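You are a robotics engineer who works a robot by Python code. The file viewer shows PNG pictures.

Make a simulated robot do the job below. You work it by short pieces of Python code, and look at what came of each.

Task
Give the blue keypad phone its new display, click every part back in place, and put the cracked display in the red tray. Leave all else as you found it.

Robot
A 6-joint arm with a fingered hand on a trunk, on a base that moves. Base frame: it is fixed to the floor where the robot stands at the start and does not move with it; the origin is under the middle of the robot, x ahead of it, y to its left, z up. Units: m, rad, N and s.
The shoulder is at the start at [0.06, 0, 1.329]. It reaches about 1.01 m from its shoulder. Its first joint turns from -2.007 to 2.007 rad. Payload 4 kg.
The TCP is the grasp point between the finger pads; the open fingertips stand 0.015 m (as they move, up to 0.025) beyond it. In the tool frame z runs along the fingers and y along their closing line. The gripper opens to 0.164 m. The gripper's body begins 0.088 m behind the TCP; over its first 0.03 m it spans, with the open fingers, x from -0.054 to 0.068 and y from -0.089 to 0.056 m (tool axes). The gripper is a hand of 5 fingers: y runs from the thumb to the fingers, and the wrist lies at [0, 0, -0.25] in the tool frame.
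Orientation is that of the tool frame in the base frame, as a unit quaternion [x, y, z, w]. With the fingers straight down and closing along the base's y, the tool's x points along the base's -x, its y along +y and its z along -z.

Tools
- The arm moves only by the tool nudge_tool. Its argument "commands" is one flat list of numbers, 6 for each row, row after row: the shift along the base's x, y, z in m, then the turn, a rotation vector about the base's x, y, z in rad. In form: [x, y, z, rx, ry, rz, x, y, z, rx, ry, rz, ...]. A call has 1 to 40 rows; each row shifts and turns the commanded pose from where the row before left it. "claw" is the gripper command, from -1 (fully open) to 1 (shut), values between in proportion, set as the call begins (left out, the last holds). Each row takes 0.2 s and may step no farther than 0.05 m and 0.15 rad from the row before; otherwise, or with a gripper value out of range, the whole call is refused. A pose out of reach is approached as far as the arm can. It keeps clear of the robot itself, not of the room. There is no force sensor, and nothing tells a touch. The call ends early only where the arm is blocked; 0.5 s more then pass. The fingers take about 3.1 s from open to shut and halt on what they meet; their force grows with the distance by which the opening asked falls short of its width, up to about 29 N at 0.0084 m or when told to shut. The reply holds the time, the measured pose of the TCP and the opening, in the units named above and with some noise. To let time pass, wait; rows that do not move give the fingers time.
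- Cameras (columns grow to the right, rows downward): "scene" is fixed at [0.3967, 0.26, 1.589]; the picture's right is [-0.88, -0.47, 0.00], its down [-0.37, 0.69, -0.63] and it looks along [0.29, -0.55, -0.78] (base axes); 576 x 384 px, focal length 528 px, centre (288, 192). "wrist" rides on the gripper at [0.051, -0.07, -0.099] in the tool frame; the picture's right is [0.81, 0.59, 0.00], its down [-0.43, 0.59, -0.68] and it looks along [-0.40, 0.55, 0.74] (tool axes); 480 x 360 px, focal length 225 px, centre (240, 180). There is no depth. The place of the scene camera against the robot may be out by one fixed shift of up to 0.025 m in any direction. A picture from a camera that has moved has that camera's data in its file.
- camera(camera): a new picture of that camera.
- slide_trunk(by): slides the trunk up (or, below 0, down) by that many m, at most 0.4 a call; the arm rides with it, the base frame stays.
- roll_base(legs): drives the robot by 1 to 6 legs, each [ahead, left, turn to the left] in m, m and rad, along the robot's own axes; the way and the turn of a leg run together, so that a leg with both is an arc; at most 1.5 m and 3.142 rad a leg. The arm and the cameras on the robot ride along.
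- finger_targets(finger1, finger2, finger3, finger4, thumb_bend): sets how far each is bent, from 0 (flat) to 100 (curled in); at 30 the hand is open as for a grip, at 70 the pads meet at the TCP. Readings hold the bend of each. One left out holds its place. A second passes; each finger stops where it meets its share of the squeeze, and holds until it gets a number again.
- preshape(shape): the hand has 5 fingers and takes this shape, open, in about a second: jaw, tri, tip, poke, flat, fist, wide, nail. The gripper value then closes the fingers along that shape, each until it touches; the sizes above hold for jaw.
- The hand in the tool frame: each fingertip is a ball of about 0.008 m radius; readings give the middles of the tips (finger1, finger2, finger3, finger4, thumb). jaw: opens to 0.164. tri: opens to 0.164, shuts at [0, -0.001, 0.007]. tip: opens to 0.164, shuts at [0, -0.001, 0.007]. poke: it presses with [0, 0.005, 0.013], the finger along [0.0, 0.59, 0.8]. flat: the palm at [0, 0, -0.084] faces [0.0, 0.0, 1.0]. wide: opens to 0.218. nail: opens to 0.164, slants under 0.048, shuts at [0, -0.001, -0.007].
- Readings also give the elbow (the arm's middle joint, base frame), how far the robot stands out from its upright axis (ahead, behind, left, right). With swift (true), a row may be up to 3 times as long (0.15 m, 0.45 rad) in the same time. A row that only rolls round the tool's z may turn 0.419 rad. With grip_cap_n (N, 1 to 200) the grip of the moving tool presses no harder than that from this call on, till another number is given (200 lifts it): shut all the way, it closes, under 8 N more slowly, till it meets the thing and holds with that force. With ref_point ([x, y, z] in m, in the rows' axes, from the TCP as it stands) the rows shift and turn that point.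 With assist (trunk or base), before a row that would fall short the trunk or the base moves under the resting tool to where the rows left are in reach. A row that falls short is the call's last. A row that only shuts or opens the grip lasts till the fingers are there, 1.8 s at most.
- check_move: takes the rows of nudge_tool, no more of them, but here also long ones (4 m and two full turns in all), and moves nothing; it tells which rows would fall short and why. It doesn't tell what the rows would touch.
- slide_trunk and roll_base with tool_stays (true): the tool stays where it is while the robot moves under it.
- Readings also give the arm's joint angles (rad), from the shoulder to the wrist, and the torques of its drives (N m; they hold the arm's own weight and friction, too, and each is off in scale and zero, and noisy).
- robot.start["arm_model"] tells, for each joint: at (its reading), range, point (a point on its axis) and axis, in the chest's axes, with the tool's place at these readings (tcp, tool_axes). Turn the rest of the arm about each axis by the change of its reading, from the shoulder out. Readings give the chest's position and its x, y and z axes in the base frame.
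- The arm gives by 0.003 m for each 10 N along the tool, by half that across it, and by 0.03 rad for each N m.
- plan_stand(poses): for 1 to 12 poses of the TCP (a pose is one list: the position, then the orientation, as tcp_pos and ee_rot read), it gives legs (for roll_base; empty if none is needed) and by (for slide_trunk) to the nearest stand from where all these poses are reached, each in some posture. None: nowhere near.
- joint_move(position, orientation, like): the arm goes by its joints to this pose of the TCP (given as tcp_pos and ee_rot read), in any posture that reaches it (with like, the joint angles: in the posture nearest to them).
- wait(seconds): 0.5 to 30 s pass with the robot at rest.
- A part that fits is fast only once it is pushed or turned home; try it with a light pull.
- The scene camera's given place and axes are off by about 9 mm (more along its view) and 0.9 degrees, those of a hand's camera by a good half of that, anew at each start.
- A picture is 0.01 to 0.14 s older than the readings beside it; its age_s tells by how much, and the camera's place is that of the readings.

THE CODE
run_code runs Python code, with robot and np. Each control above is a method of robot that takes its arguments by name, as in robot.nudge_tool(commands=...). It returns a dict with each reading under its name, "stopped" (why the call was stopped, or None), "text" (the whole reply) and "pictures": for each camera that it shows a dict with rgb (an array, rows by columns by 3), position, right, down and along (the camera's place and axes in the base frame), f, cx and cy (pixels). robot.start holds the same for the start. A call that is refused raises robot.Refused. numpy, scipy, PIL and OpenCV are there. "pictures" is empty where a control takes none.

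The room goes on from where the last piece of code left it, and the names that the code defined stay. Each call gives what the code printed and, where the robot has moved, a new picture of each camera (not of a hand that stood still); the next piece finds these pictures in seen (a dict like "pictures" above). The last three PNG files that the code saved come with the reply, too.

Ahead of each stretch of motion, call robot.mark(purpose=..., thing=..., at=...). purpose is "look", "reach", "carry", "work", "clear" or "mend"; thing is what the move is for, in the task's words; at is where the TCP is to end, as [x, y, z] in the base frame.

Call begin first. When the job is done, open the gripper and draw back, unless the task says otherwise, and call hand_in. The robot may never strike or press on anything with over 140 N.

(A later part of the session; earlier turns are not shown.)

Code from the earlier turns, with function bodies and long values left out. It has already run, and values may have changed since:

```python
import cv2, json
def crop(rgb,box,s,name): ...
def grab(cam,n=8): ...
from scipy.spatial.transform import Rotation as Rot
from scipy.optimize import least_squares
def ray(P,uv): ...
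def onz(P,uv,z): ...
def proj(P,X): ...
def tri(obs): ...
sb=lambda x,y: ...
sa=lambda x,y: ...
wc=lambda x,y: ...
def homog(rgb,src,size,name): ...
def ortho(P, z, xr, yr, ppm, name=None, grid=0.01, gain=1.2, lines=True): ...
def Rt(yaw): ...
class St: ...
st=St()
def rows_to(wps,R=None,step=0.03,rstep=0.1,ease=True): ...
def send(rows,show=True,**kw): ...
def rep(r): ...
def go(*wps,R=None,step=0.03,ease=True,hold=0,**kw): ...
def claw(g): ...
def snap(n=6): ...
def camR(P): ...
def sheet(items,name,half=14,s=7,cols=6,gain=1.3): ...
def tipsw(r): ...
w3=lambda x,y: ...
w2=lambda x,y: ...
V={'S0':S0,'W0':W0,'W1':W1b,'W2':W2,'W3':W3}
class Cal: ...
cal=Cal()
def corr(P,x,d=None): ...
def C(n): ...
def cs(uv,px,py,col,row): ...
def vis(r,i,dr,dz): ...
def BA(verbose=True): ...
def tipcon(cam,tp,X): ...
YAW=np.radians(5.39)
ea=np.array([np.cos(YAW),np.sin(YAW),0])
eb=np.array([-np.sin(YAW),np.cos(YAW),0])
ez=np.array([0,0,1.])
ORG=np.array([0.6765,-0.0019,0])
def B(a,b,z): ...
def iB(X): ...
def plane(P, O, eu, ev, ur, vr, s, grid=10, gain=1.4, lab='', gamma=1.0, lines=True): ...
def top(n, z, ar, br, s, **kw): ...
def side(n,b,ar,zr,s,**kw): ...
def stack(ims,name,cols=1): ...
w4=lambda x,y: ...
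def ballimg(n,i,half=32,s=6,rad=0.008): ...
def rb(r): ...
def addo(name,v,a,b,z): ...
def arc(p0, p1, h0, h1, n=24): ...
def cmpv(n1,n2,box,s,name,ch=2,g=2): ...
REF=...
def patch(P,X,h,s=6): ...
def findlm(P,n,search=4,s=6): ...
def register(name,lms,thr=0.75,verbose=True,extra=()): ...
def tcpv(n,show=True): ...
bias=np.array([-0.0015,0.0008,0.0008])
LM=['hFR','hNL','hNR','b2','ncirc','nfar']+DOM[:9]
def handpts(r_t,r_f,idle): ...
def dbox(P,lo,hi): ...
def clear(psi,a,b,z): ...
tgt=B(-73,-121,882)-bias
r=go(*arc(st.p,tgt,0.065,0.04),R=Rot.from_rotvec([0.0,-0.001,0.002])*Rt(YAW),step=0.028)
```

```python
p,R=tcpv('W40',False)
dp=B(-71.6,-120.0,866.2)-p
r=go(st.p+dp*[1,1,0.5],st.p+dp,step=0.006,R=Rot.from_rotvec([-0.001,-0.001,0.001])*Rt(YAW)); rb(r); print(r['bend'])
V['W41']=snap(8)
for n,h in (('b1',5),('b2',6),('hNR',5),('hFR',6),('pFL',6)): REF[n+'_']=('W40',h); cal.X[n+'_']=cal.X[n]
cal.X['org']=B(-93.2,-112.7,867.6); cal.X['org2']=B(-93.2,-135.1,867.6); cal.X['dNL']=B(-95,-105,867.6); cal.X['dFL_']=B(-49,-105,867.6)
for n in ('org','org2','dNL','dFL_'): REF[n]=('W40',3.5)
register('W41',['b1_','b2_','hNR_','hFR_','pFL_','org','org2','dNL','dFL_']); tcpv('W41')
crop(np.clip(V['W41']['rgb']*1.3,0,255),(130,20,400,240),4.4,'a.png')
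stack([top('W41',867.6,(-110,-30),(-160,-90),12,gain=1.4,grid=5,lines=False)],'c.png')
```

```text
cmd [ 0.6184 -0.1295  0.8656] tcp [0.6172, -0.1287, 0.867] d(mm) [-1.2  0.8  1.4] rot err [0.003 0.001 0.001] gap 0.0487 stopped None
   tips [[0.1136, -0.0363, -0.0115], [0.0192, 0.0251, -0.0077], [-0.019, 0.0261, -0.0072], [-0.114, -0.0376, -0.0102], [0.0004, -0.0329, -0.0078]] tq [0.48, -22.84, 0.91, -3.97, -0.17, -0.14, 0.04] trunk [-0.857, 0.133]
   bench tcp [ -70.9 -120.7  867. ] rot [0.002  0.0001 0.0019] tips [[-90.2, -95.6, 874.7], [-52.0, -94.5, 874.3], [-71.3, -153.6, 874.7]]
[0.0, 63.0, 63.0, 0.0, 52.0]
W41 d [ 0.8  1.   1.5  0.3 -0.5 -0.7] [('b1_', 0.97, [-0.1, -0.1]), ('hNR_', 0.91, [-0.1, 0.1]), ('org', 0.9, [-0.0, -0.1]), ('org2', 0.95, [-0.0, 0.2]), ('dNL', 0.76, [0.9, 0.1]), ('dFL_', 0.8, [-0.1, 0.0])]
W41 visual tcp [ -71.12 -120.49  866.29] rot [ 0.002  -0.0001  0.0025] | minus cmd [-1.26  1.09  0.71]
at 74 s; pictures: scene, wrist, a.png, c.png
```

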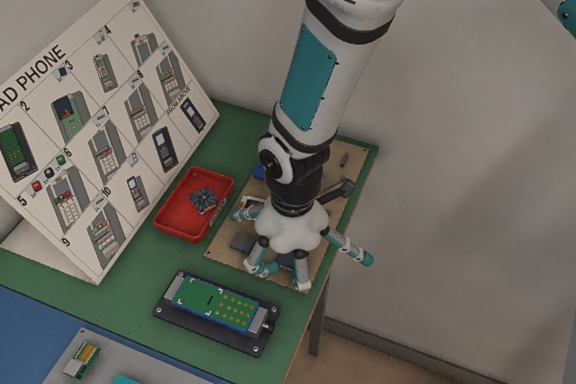

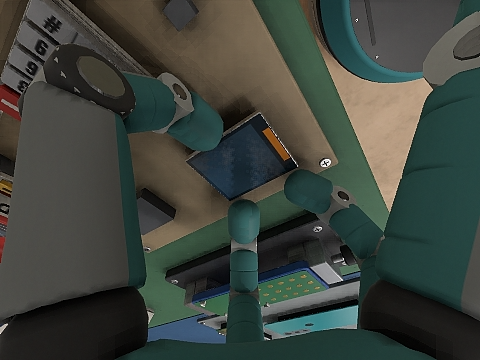

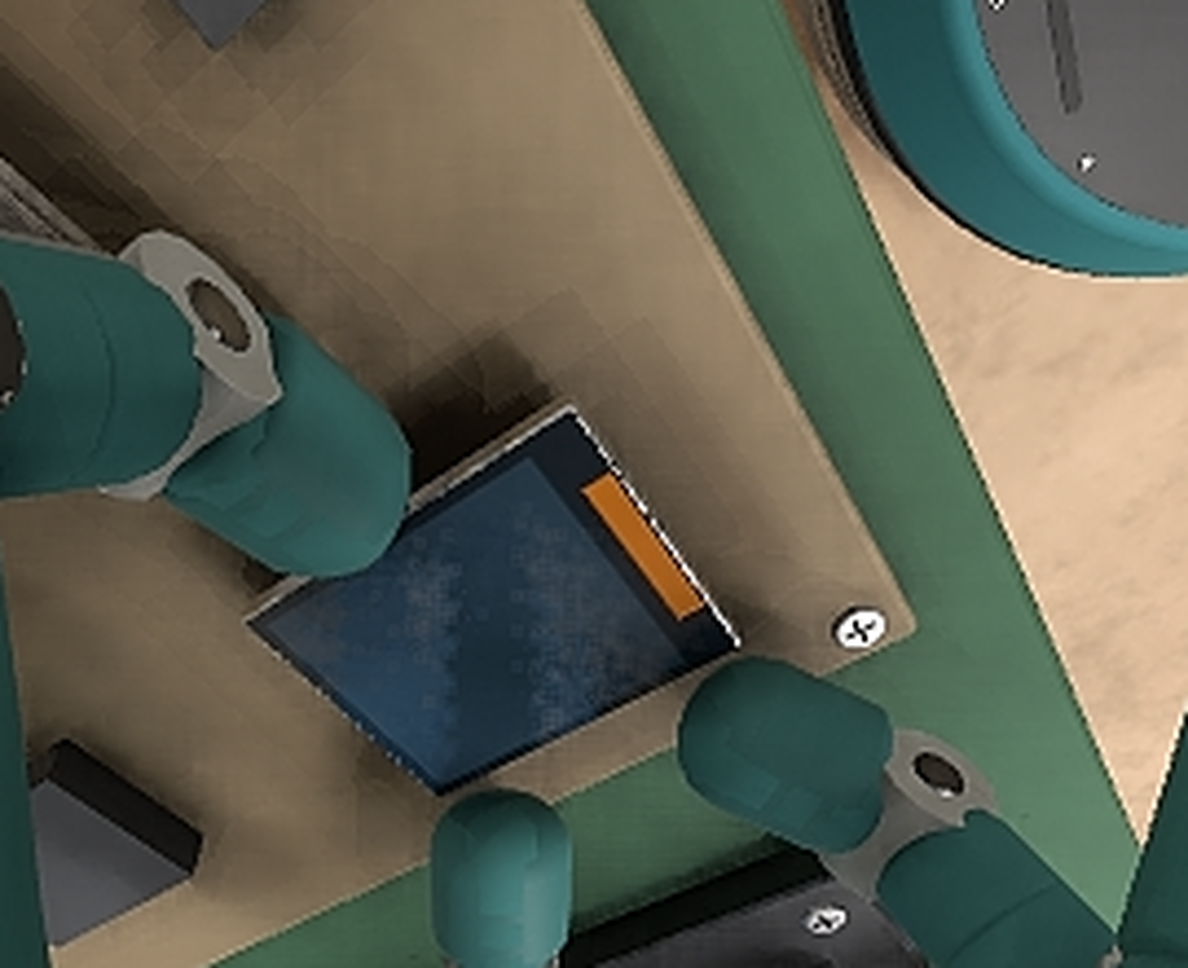

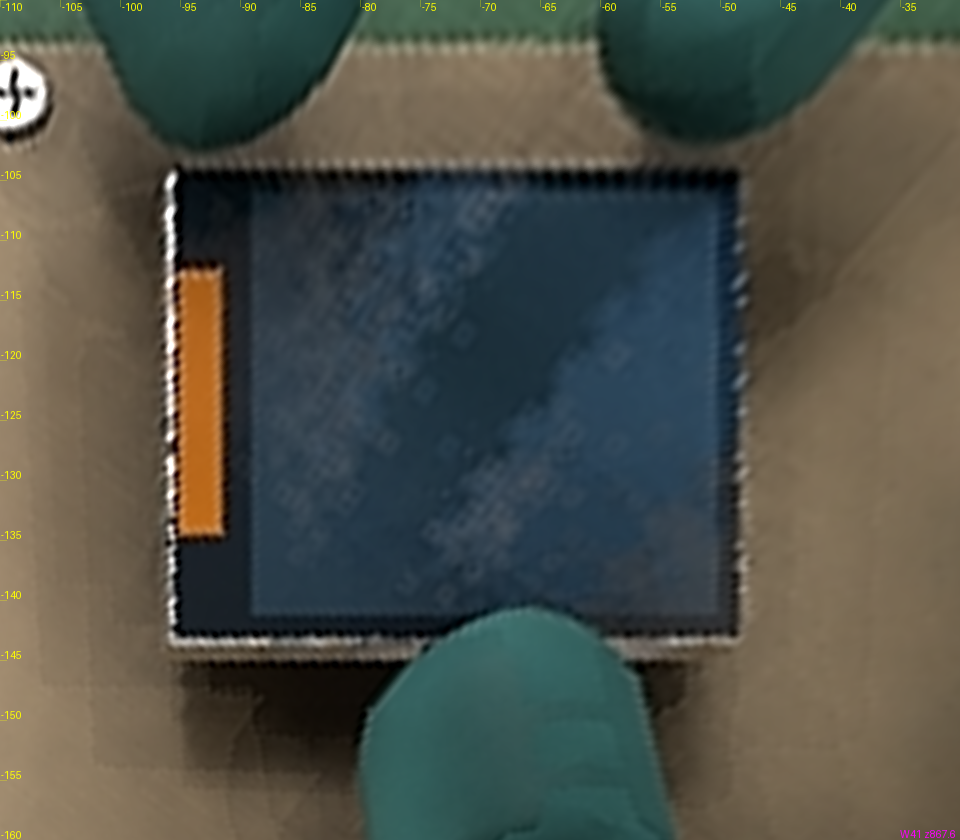

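```python
r=send(np.zeros((1,6)),claw=claw(0.032),grip_cap_n=12); rb(r); print(r['bend'])
V['W42']=snap(8); cal.d['W42']=np.zeros(6)
cmpv('W41','W42',(130,20,400,240),4.4,'a.png',ch=0,g=1.6)
crop(np.clip(V['W42']['rgb']*1.3,0,255),(130,20,400,240),4.4,'b.png')
```

```text
cmd [ 0.6184 -0.1295  0.8656] tcp [0.6171, -0.1288, 0.8674] d(mm) [-1.3  0.7  1.8] rot err [ 0.003 -0.001  0.001] gap 0.0397 stopped None
   tips [[0.1036, -0.0339, -0.0045], [0.0158, 0.0238, -0.0082], [-0.0136, 0.0227, -0.0079], [-0.104, -0.0337, -0.0032], [0.0005, -0.0279, -0.0062]] tq [0.21, -21.97, -0.09, -4.0, -0.12, -0.01, 0.04] trunk [-0.857, 0.133]
   bench tcp [ -71.1 -120.8  867.4] rot [ 0.0021 -0.0019  0.0019] tips [[-86.9, -97.0, 875.6], [-57.5, -98.0, 875.4], [-71.5, -148.7, 873.5]]
[13.0, 66.0, 66.0, 14.0, 54.0]
at 75 s; pictures: scene, wrist, a.png, b.png
```

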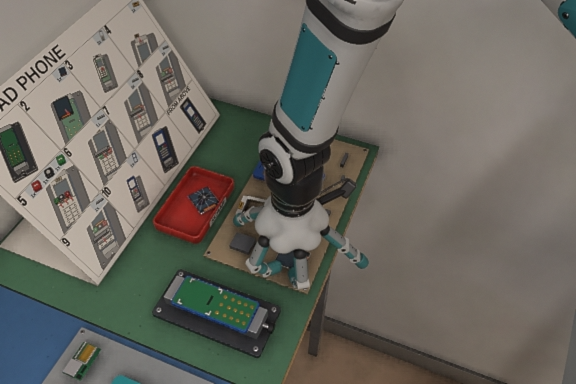

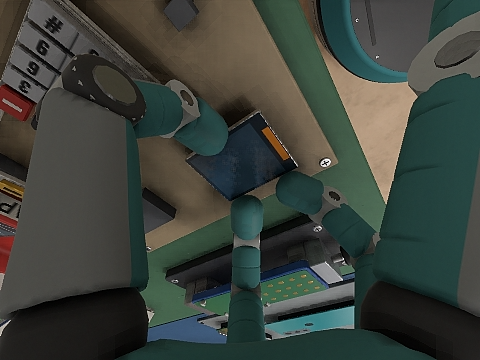

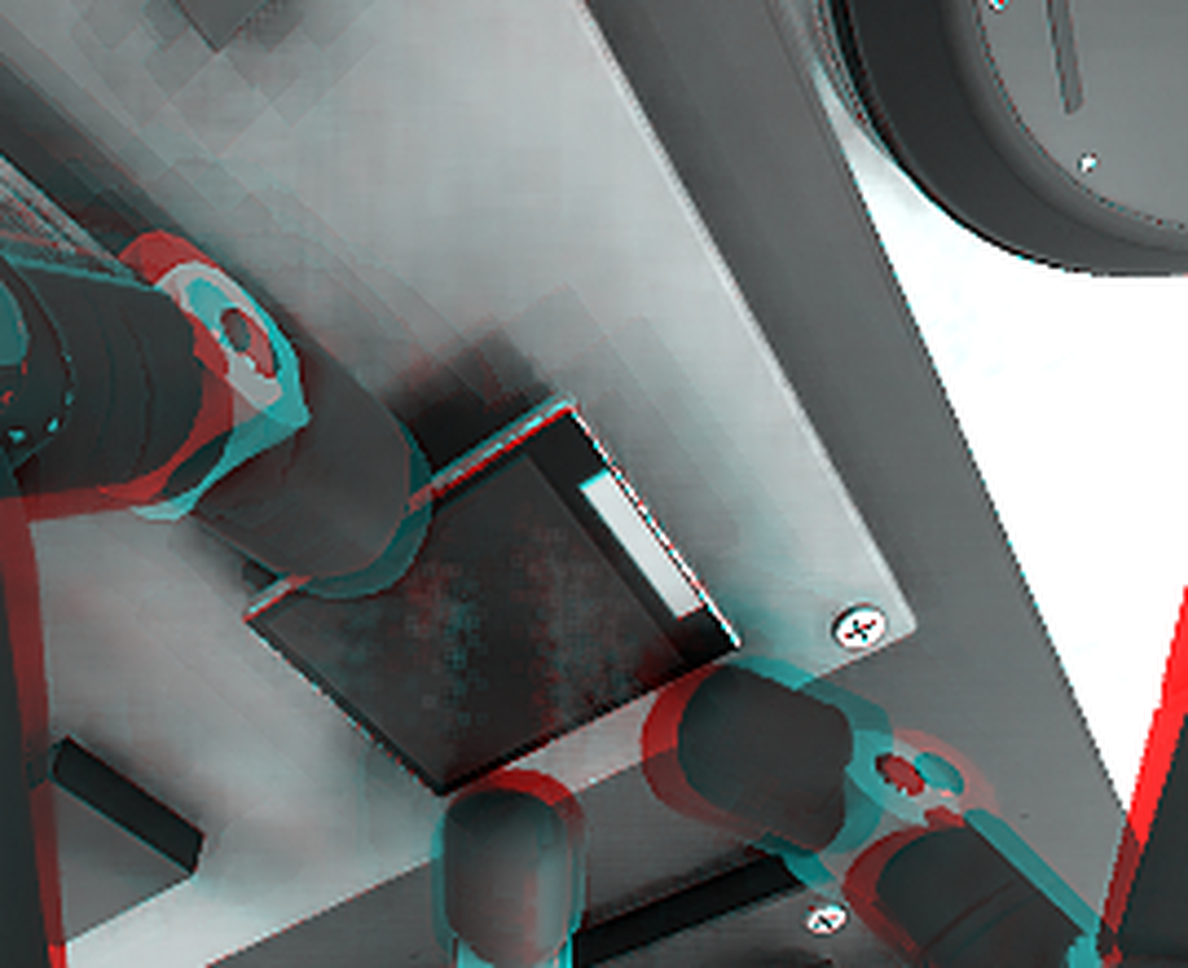

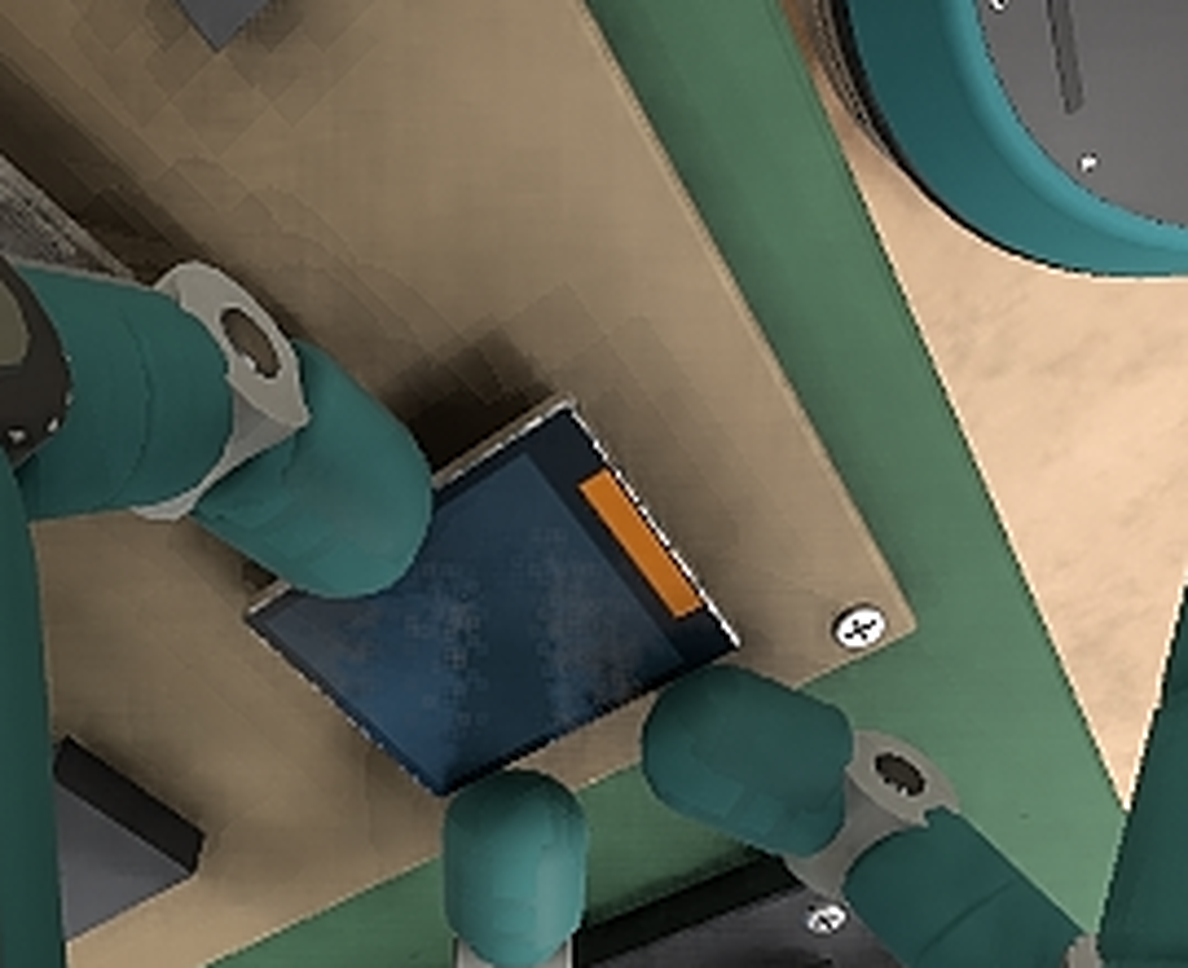

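```python
robot.mark(purpose='carry',thing='new display into the phone',at=B(24,4,886).tolist())
r=go(st.p+[0,0,0.007],step=0.004,ease=False); rb(r); print(r['bend'])
V['W43']=snap(8); cal.d['W43']=np.zeros(6)
BM=np.stack([ea,eb,ez],1)
def objX(x,c,pts):   # x: shift (mm, bench axes) and rotation (rad) about c; pts in bench mm
    Q=Rot.from_rotvec(x[3:]).apply(np.asarray(pts,float)-c)+c+x[:3]; return ORG+1e-3*Q@BM.T
def prof(P,x,c,seg,h,s=10):
    p,t,L=seg; n=np.array([-t[1],t[0],0.])
    u=np.linspace(-L/2,L/2,int(L*4)+1); v=np.arange(-int(h*s),int(h*s)+1)/s
    pts=p+u[None,:,None]*t+v[:,None,None]*n
    uv=(proj(P,objX(x,c,pts.reshape(-1,3))).reshape(len(v),len(u),2)-0.5).astype(np.float32)
    im=cv2.remap(np.sqrt(np.asarray(P['rgb'],np.float32).clip(0)+4),uv[...,0],uv[...,1],cv2.INTER_CUBIC).mean(1)
    return np.gradient(cv2.GaussianBlur(im,(1,0),sigmaX=0.01,sigmaY=s*0.2),axis=0).astype(np.float32)
def segs(p0,p1,n):
    p0=np.array(p0,float);p1=np.array(p1,float);L=np.linalg.norm(p1-p0);t=(p1-p0)/L
    return [(p0+t*L*(i+0.5)/n,t,L/n) for i in range(n)]
def fitobj(model,P,x0,search=(2.5,1.0,0.6),prior=(3,3,3,0.03,0.03,0.05),thr=0.6,verbose=False,xp=None):
    Pr,xr,c,S=model; x=np.array(x0,float); xp=x.copy() if xp is None else np.array(xp,float); h=1.1; s=10
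    T=[prof(Pr,xr,c,sg,h) for sg in S]
    for se in search:
        ob=[]
        for k,sg in enumerate(S):
            I=prof(P,x,c,sg,h+se); m=cv2.matchTemplate(I,T[k],cv2.TM_CCORR_NORMED).ravel(); w=cv2.matchTemplate(I,T[k],cv2.TM_CCORR).ravel()
            i=(w*np.clip(m,0,1)**2).argmax()
            if m[i]<thr or not 0<i<len(m)-1: continue
            o=(i+0.5*(w[i-1]-w[i+1])/(w[i-1]-2*w[i]+w[i+1]-1e-9)-(len(m)-1)/2)/s
            n=np.array([-sg[1][1],sg[1][0],0.]); uv=proj(P,objX(x,c,sg[0]+n*o)); tt=proj(P,objX(x,c,sg[0]+n*o+sg[1]))-uv
            ob.append((k,uv,np.array([-tt[1],tt[0]])/np.linalg.norm(tt)))
        pts=np.array([S[k][0] for k,_,_ in ob]); UV=np.array([o[1] for o in ob]); N=np.array([o[2] for o in ob])
        f=lambda y:np.r_[((proj(P,objX(y,c,pts))-UV)*N).sum(1)/0.15,(y-xp)/np.array(prior)]
        so=least_squares(f,x,loss='soft_l1',x_scale=[1,1,1,.02,.02,.02]); x=so.x
    sd=np.sqrt(np.diag(np.linalg.inv(so.jac.T@so.jac)))
    print('centre',np.round(c+x[:3],2),'rot deg',np.round(np.degrees(x[3:]),2),'| sd',np.round(sd[:3],2),np.round(np.degrees(sd[3:]),2),'n',len(ob),'/',len(S),'rms px',round(float(np.sqrt(np.mean(so.fun[:-6]**2))*0.15),2))
    if verbose: print([(k,round(float(e*0.15),2)) for (k,_,_),e in zip(ob,so.fun)])
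    return x
z=867.6
SD=segs((-95.5,-142,z),(-95.5,-106,z),5)+segs((-94,-143.6,z),(-80,-143.6,z),2)+segs((-54,-143.6,z),(-49.5,-143.6,z),1)+segs((-48.2,-142,z),(-48.2,-106,z),5)+segs((-84,-104.3,z),(-61,-104.3,z),3)\
  +segs((-89.2,-140,z),(-89.2,-116,z),3)+segs((-91.5,-134,z),(-91.5,-114,z),3)+segs((-94.3,-112.7,z),(-92.3,-112.7,z),1)+segs((-94.3,-135.1,z),(-92.3,-135.1,z),1)+segs((-88,-141.7,z),(-80,-141.7,z),1)
cD=np.array([-72.0,-124.0,z]); MD=(C('W41'),np.zeros(6),cD,SD)
print('old display in its seat, from three views')
xs=[fitobj(MD,C(n),[95.7,124,19.9,0,0,0],prior=(3,3,0.3,0.002,0.002,0.05)) for n in ('W32','W33','W34')]
print('W40'); fitobj(MD,C('W40'),np.zeros(6))
register('W42',['b1_','b2_','hNR_','hFR_','pFL_']); register('W43',['b1_','b2_','hNR_','hFR_','pFL_'])
x42=fitobj(MD,C('W42'),np.zeros(6),verbose=True); x43=fitobj(MD,C('W43'),x42+[0,0,7,0,0,0],verbose=True); tcpv('W42'); tcpv('W43')
cmpv('W42','W43',(130,20,400,240),4.4,'a.png',ch=0,g=1.6)
```

```text
cmd [ 0.6184 -0.1295  0.8726] tcp [0.616, -0.1289, 0.8721] d(mm) [-2.4  0.6 -0.5] rot err [ 0.003 -0.001  0.001] gap 0.0388 stopped None
   tips [[0.0972, -0.0309, 0.0016], [0.0158, 0.0238, -0.0082], [-0.0136, 0.0227, -0.0079], [-0.0901, -0.0289, 0.004], [0.0005, -0.0279, -0.0062]] tq [-1.03, -22.75, 0.65, -4.73, 0.03, 0.13, 0.12] trunk [-0.857, 0.133]
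   bench tcp [ -72.2 -120.8  872.1] rot [ 0.0021 -0.0019  0.0019] tips [[-88.0, -97.0, 880.3], [-58.6, -98.0, 880.1], [-72.6, -148.7, 878.2]]
[20.0, 66.0, 66.0, 25.0, 54.0]
old display in its seat, from three views
centre [ 24.11  -0.39 887.26] rot deg [ 0.02  0.01 -0.15] | sd [0.09 0.16 0.22] [0.11 0.11 0.19] n 22 / 25 rms px 0.12
centre [ 24.05  -0.42 887.13] rot deg [-0.04  0.   -0.2 ] | sd [0.05 0.1  0.16] [0.11 0.11 0.11] n 25 / 25 rms px 0.16
centre [ 23.93  -0.32 887.47] rot deg [0.88 0.04 0.25] | sd [0.06 0.16 0.19] [0.56 0.12 0.2 ] n 25 / 25 rms px 0.27
W40
centre [ -71.94 -124.09  867.68] rot deg [ 0.22 -0.07  0.02] | sd [0.1  0.19 0.3 ] [0.26 0.35 0.13] n 24 / 25 rms px 0.07
W42 d [ 0.9  0.5  1.8  0.7 -0.3 -0.6] [('b1_', 0.98, [0.0, -0.0]), ('hNR_', 0.91, [-0.1, 0.1])]
W43 d [ 0.4 -0.5  0.7  0.2 -0.6 -0.7] [('b1_', 0.98, [0.0, -0.0]), ('hFR_', 0.9, [-0.1, 0.0])]
centre [ -71.9  -124.93  868.3 ] rot deg [ 1.55 -0.01  0.27] | sd [0.07 0.13 0.19] [0.22 0.24 0.11] n 25 / 25 rms px 0.06
[(0, -0.01), (1, 0.01), (2, -0.06), (3, 0.09), (4, 0.0), (5, 0.07), (6, -0.07), (7, -0.06), (8, -0.03), (9, 0.03), (10, 0.16), (11, -0.09), (12, -0.04), (13, -0.04), (14, -0.03), (15, 0.13), (16, -0.03), (17, -0.01), (18, 0.02), (19, -0.03), (20, -0.0), (21, 0.03), (22, -0.02), (23, -0.01), (24, 0.07)]
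centre [ -71.7  -124.5   873.48] rot deg [ 1.8  -0.41  0.3 ] | sd [0.07 0.13 0.19] [0.22 0.25 0.11] n 25 / 25 rms px 0.07
[(0, 0.03), (1, -0.02), (2, -0.02), (3, 0.06), (4, 0.05), (5, -0.05), (6, -0.04), (7, 0.03), (8, -0.01), (9, 0.11), (10, 0.12), (11, -0.23), (12, -0.09), (13, 0.01), (14, -0.02), (15, -0.05), (16, -0.05), (17, -0.01), (18, 0.02), (19, -0.04), (20, -0.01), (21, 0.02), (22, -0.01), (23, 0.04), (24, 0.07)]
W42 visual tcp [ -71.11 -121.06  867.02] rot [ 0.002  -0.0006  0.0024] | minus cmd [-1.26  0.52  1.44]
W43 visual tcp [ -70.93 -120.46  872.56] rot [ 0.001  -0.0017  0.0023] | minus cmd [-1.07  1.12 -0.02]
at 76 s; pictures: scene, wrist, a.png
```

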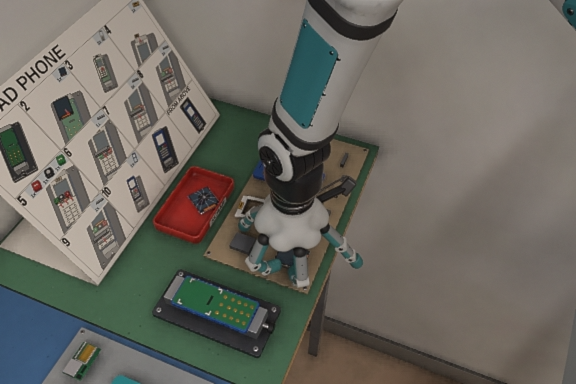

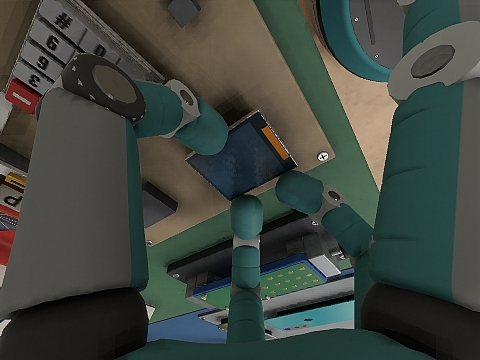

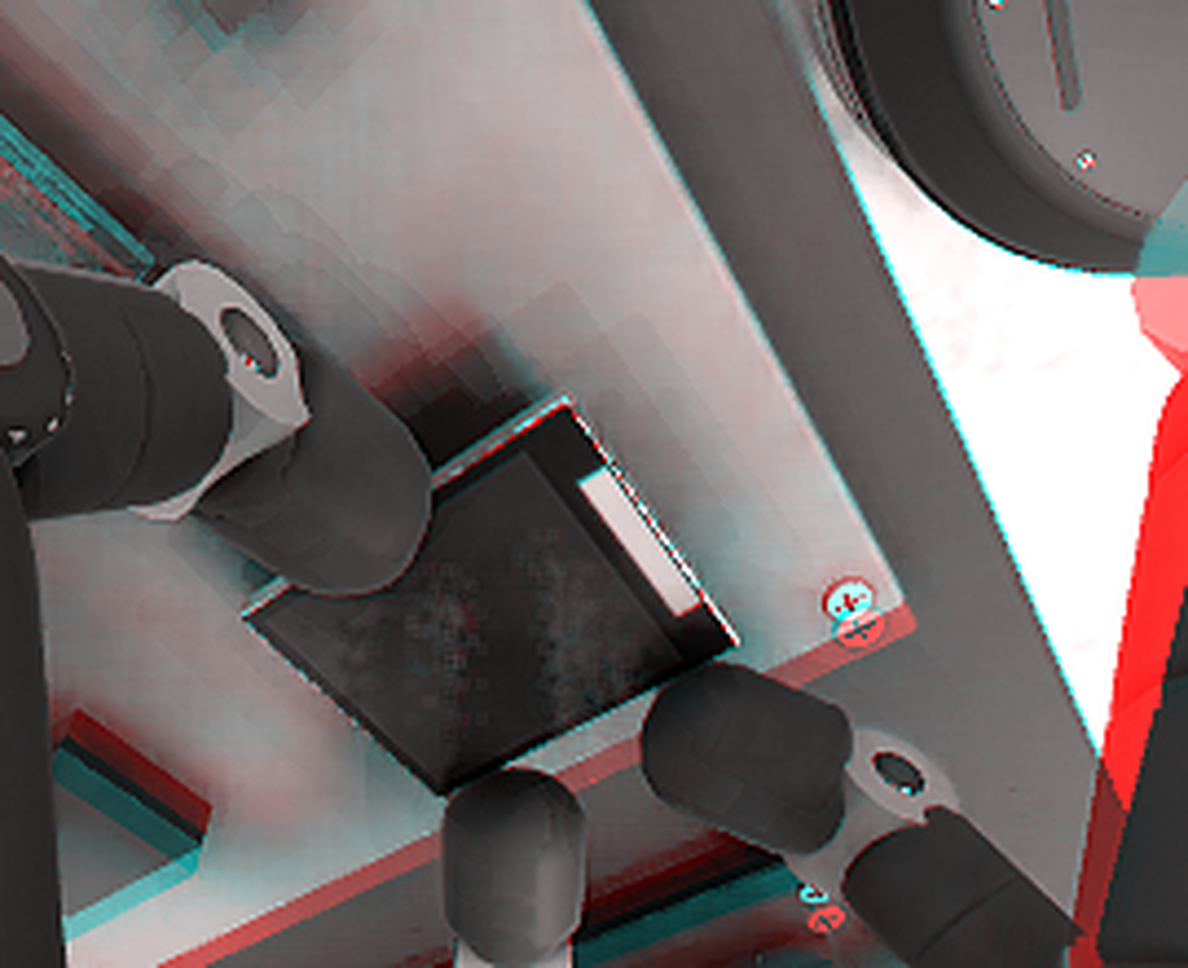

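```python
r=robot.finger_targets(finger1=0,finger4=0); print(r['bend'])
def bvec(v): return BM@np.asarray(v,float)
def plan_obj(view,x,c,tc,trot=(0,0,0)):
    # commanded pose that puts the held object (pose x in this view) at centre tc with rotation trot
    p,R=tcpv(view,False); cp,cR=V[view]['cmd']
    dR=Rot.from_rotvec(bvec(trot))*Rot.from_rotvec(bvec(x[3:])).inv()
    oc=B(*(c+x[:3])); pn=B(*tc)+dR.apply(p-oc)
    return cp+(pn-p),dR*cR
SEAT=np.array([24.05,-0.4,887.25]); SROT=(0,0,np.radians(-0.15))
pc,Rc=plan_obj('W43',x43,cD,SEAT+[0,0,6.5],SROT)
r=go(*arc(st.p,pc,0.04,0.03),R=Rc,step=0.02); rb(r); print(r['bend'])
V['W44']=snap(8); register('W44',LM); tcpv('W44')
x44=fitobj(MD,C('W44'),np.r_[SEAT+[0,0,6.5]-cD,0,0,0])
crop(np.clip(V['W44']['rgb']*1.3,0,255),(130,20,400,240),4.4,'a.png')
```

```text
[15.0, 66.0, 66.0, 17.0, 54.0]
cmd [0.7021 0.003  0.8927] tcp [0.7001, 0.0048, 0.8933] d(mm) [-2.   1.8  0.6] rot err [ 0.001 -0.005  0.003] gap 0.0885 stopped None
   tips [[0.1036, -0.0332, -0.002], [0.0158, 0.0238, -0.0082], [-0.0145, 0.023, -0.007], [-0.102, -0.0334, -0.0035], [0.0005, -0.0279, -0.0062]] tq [-0.08, -23.32, 0.65, -5.55, 0.04, 0.1, 0.0] trunk [-0.857, 0.133]
   bench tcp [ 24.1   4.5 893.3] rot [-0.032  -0.0015 -0.004 ] tips [[8.4, 28.6, 900.8], [38.7, 27.6, 899.5], [23.5, -23.2, 900.4]]
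[14.0, 66.0, 66.0, 16.0, 54.0]
W44 d [-0.5  0.3 -0.   0.8 -0.1 -0.5] [('hFR', 0.91, [-0.0, -0.3]), ('nfar', 0.96, [-0.0, 0.2]), ('d00', 0.94, [0.5, -0.4]), ('d01', 0.99, [-0.2, 0.1]), ('d02', 0.98, [-0.1, 0.0]), ('d10', 0.99, [-0.0, 0.0]), ('d11', 0.98, [-0.0, -0.0]), ('d12', 0.99, [-0.0, 0.1]), ('d20', 0.98, [-0.0, -0.0]), ('d21', 0.98, [0.1, -0.0]), ('d22', 0.98, [0.0, 0.1])]
W44 visual tcp [ 24.54   3.57 893.7 ] rot [-0.0333 -0.0008 -0.0053] | minus cmd [-1.38  1.09  0.98]
centre [ 23.75  -0.5  894.55] rot deg [ 0.3   0.01 -0.03] | sd [0.07 0.13 0.21] [0.23 0.25 0.11] n 25 / 25 rms px 0.06
at 81 s; pictures: scene, wrist, a.png
```

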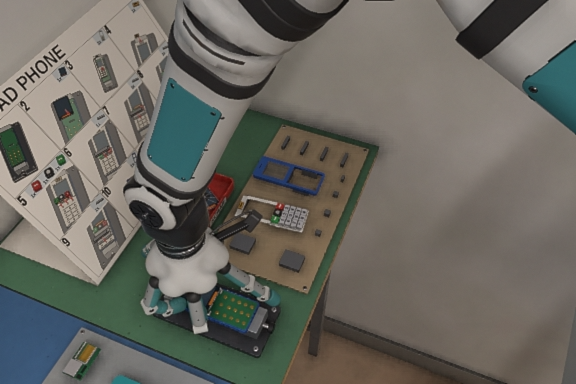

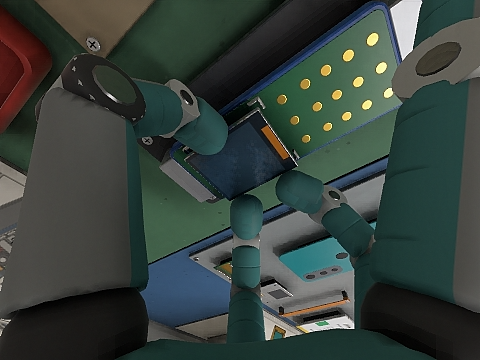

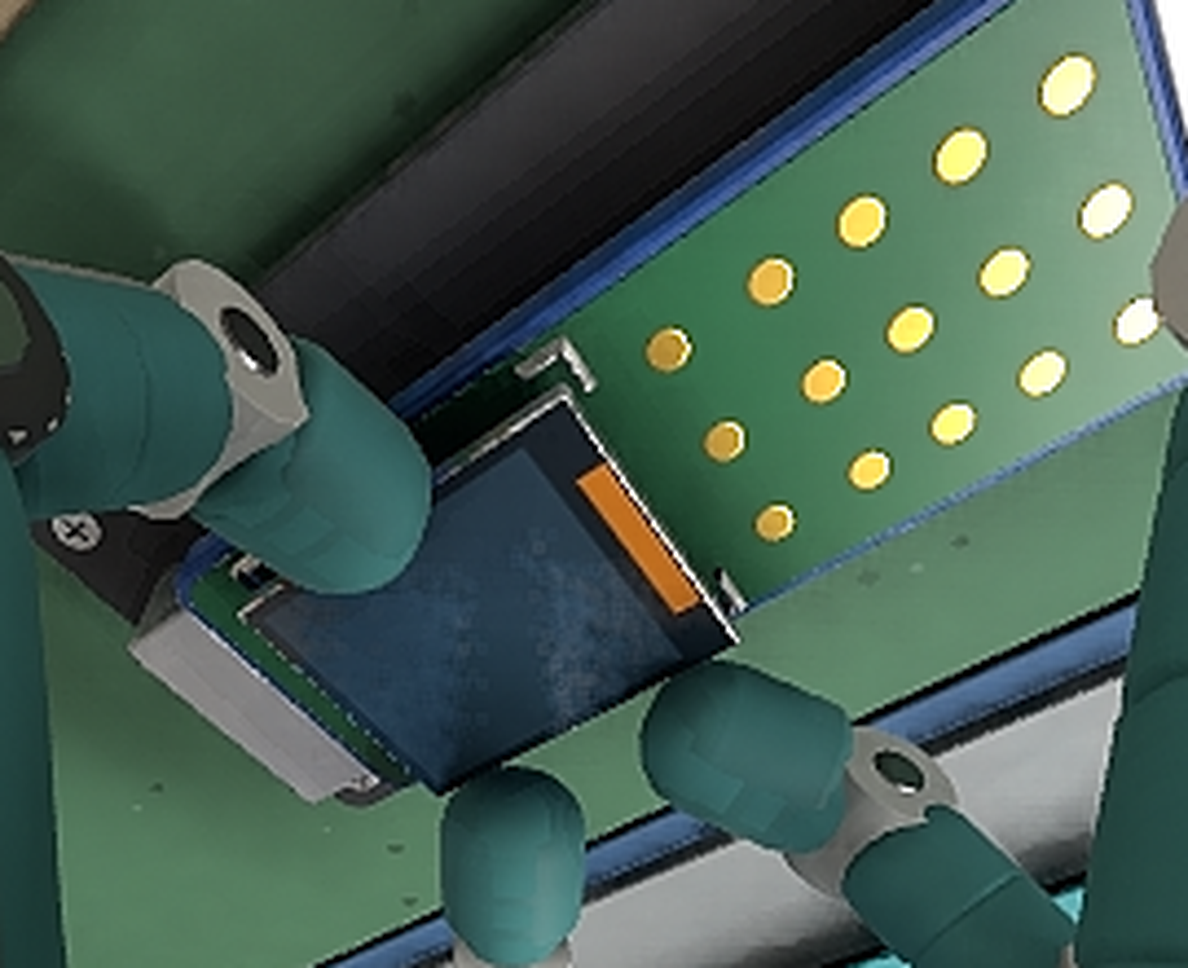

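```python
r=go(st.p-[0,0,0.004],step=0.002,ease=False); rb(r)
V['W45']=snap(8); register('W45',LM,verbose=False); tcpv('W45')
x45=fitobj(MD,C('W45'),x44-[0,0,4,0,0,0])
crop(np.clip(V['W45']['rgb']*1.3,0,255),(160,80,330,220),7,'a.png')
```

```text
cmd [0.7021 0.003  0.8887] tcp [0.6995, 0.0044, 0.8891] d(mm) [-2.6  1.4  0.4] rot err [ 0.001 -0.003  0.003] gap 0.0885 stopped None
   tips [[0.1036, -0.0332, -0.002], [0.0158, 0.0238, -0.0082], [-0.0145, 0.023, -0.007], [-0.102, -0.0334, -0.0035], [0.0005, -0.0279, -0.0062]] tq [-0.01, -23.61, -0.17, -4.54, -0.12, -0.12, 0.07] trunk [-0.857, 0.133]
   bench tcp [ 23.5   4.1 889.1] rot [-0.0321  0.0005 -0.004 ] tips [[7.8, 28.2, 896.6], [38.1, 27.3, 895.3], [22.9, -23.6, 896.2]]
W45 visual tcp [ 24.19   3.81 889.66] rot [-0.032  -0.0003 -0.0049] | minus cmd [-1.73  1.32  0.94]
centre [ 23.37  -0.3  890.57] rot deg [0.28 0.18 0.04] | sd [0.07 0.13 0.21] [0.23 0.27 0.12] n 25 / 25 rms px 0.08
at 81 s; pictures: scene, wrist, a.png
```

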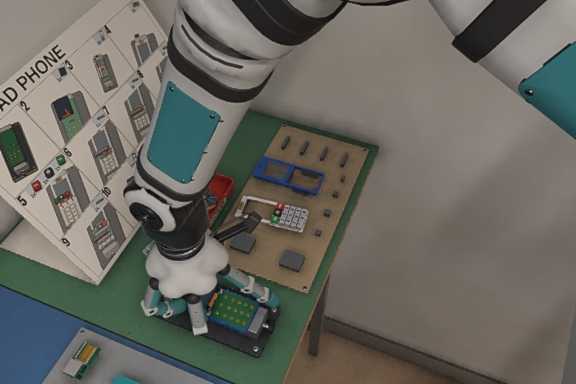

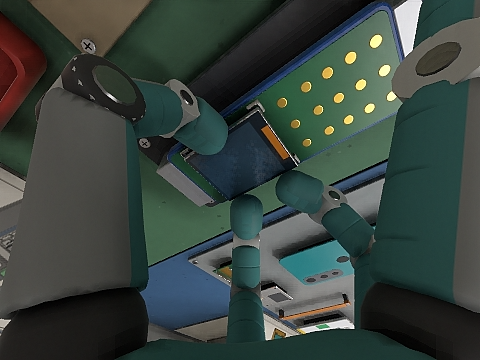

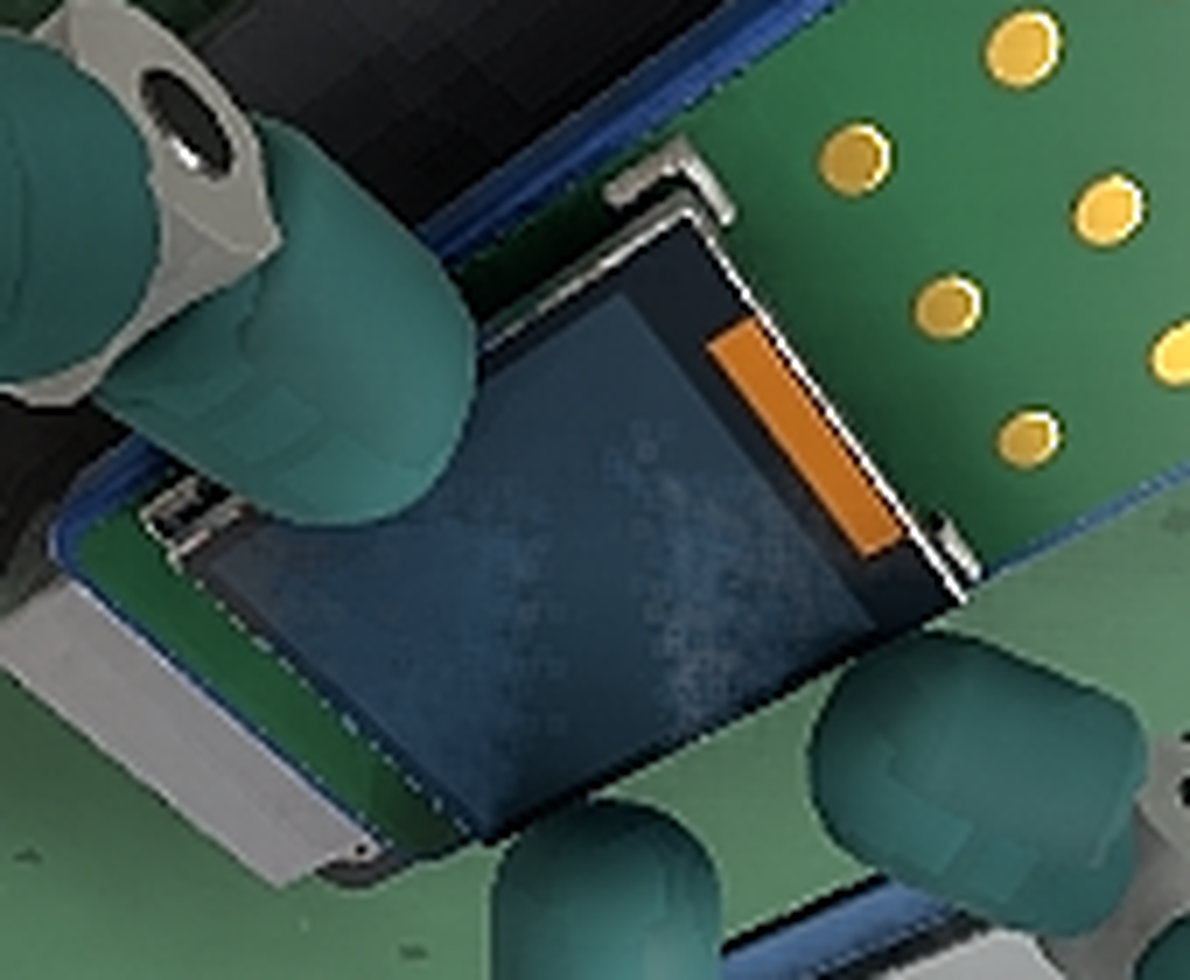

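```python
r=send([list(0.0008*ea)+[0,0,0],[0,0,-0.001,0,0,0],[0,0,-0.0012,0,0,0]]); rb(r)
V['W46']=snap(8); register('W46',LM,verbose=False); tcpv('W46')
x46=fitobj(MD,C('W46'),x45+[0.7,0,-2.2,0,0,0])
crop(np.clip(V['W46']['rgb']*1.3,0,255),(160,80,330,220),7,'a.png')
```

```text
cmd [0.7029 0.0031 0.8865] tcp [0.7016, 0.0038, 0.888] d(mm) [-1.3  0.7  1.5] rot err [ 0.001 -0.005  0.003] gap 0.0885 stopped None
   tips [[0.1036, -0.0332, -0.002], [0.0158, 0.0238, -0.0082], [-0.0144, 0.0236, -0.0084], [-0.102, -0.0334, -0.0035], [0.0005, -0.0279, -0.0062]] tq [0.04, -23.39, 0.17, -6.12, -0.09, -0.35, 0.09] trunk [-0.857, 0.133]
   bench tcp [ 25.5   3.3 888. ] rot [-0.032  -0.0015 -0.004 ] tips [[9.8, 27.4, 895.5], [40.0, 27.1, 895.6], [24.9, -24.4, 895.1]]
W46 visual tcp [ 25.39   3.52 888.05] rot [-0.0327 -0.0009 -0.005 ] | minus cmd [-1.33  1.04  1.53]
centre [ 24.57  -0.5  888.88] rot deg [ 0.8  -0.12  0.2 ] | sd [0.09 0.16 0.26] [0.25 0.34 0.13] n 25 / 25 rms px 0.1
at 82 s; pictures: scene, wrist, a.png
```

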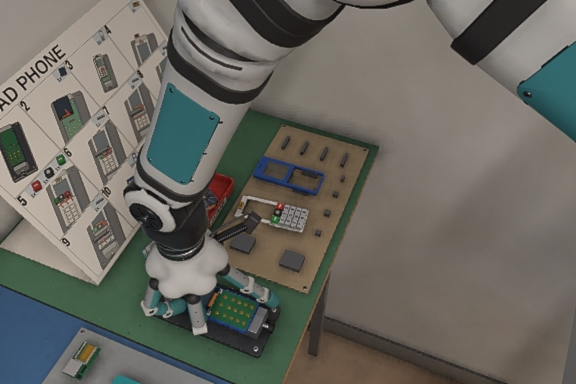

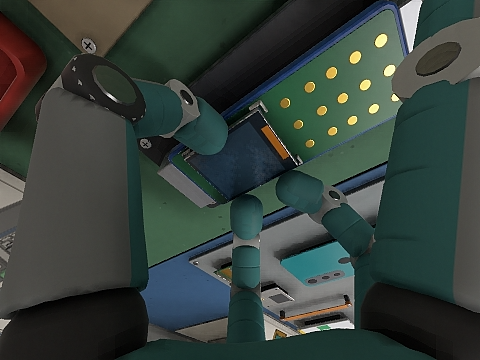

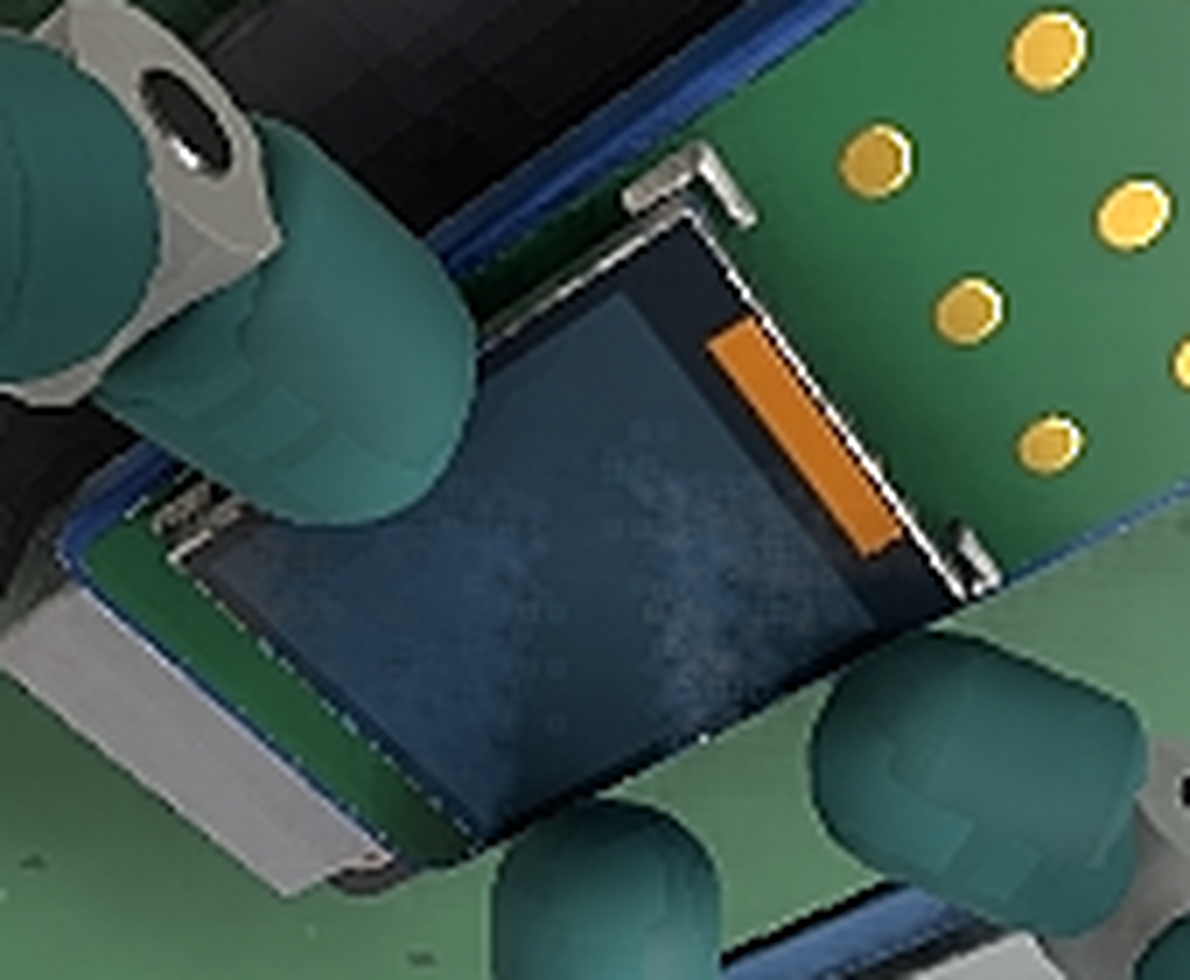

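```python
r=send([list(-0.0006*ea+0.0002*eb)+[0,0,0],[0,0,-0.0012,0,0,0]]); rb(r)
V['W47']=snap(8); register('W47',LM,verbose=False); tcpv('W47')
x47=fitobj(MD,C('W47'),x46+[-0.5,0,-1.2,0,0,0])
crop(np.clip(V['W47']['rgb']*1.3,0,255),(160,80,330,220),7,'a.png')
crop(np.clip(V['W34']['rgb']*1.3,0,255),(160,80,330,220),7,'b.png')
```

```text
cmd [0.7023 0.0032 0.8853] tcp [0.7008, 0.0041, 0.8869] d(mm) [-1.5  0.9  1.6] rot err [ 0.001 -0.005  0.003] gap 0.0885 stopped None
   tips [[0.1036, -0.0332, -0.002], [0.0158, 0.0238, -0.0082], [-0.0156, 0.023, -0.0081], [-0.102, -0.0334, -0.0035], [0.0005, -0.0279, -0.0062]] tq [-0.48, -22.52, 0.44, -5.34, 0.0, 0.11, 0.18] trunk [-0.857, 0.133]
   bench tcp [ 24.8   3.7 886.9] rot [-0.032  -0.0015 -0.004 ] tips [[9.1, 27.8, 894.4], [40.5, 26.9, 894.2], [24.2, -24.0, 894.0]]
W47 visual tcp [ 25.03   4.3  886.15] rot [-0.0325 -0.0016 -0.0056] | minus cmd [-1.09  1.62  0.83]
centre [ 24.16   0.32 887.3 ] rot deg [2.2  0.18 0.48] | sd [0.12 0.23 0.36] [0.34 0.45 0.14] n 25 / 25 rms px 0.2
at 83 s; pictures: scene, wrist, a.png, b.png
```

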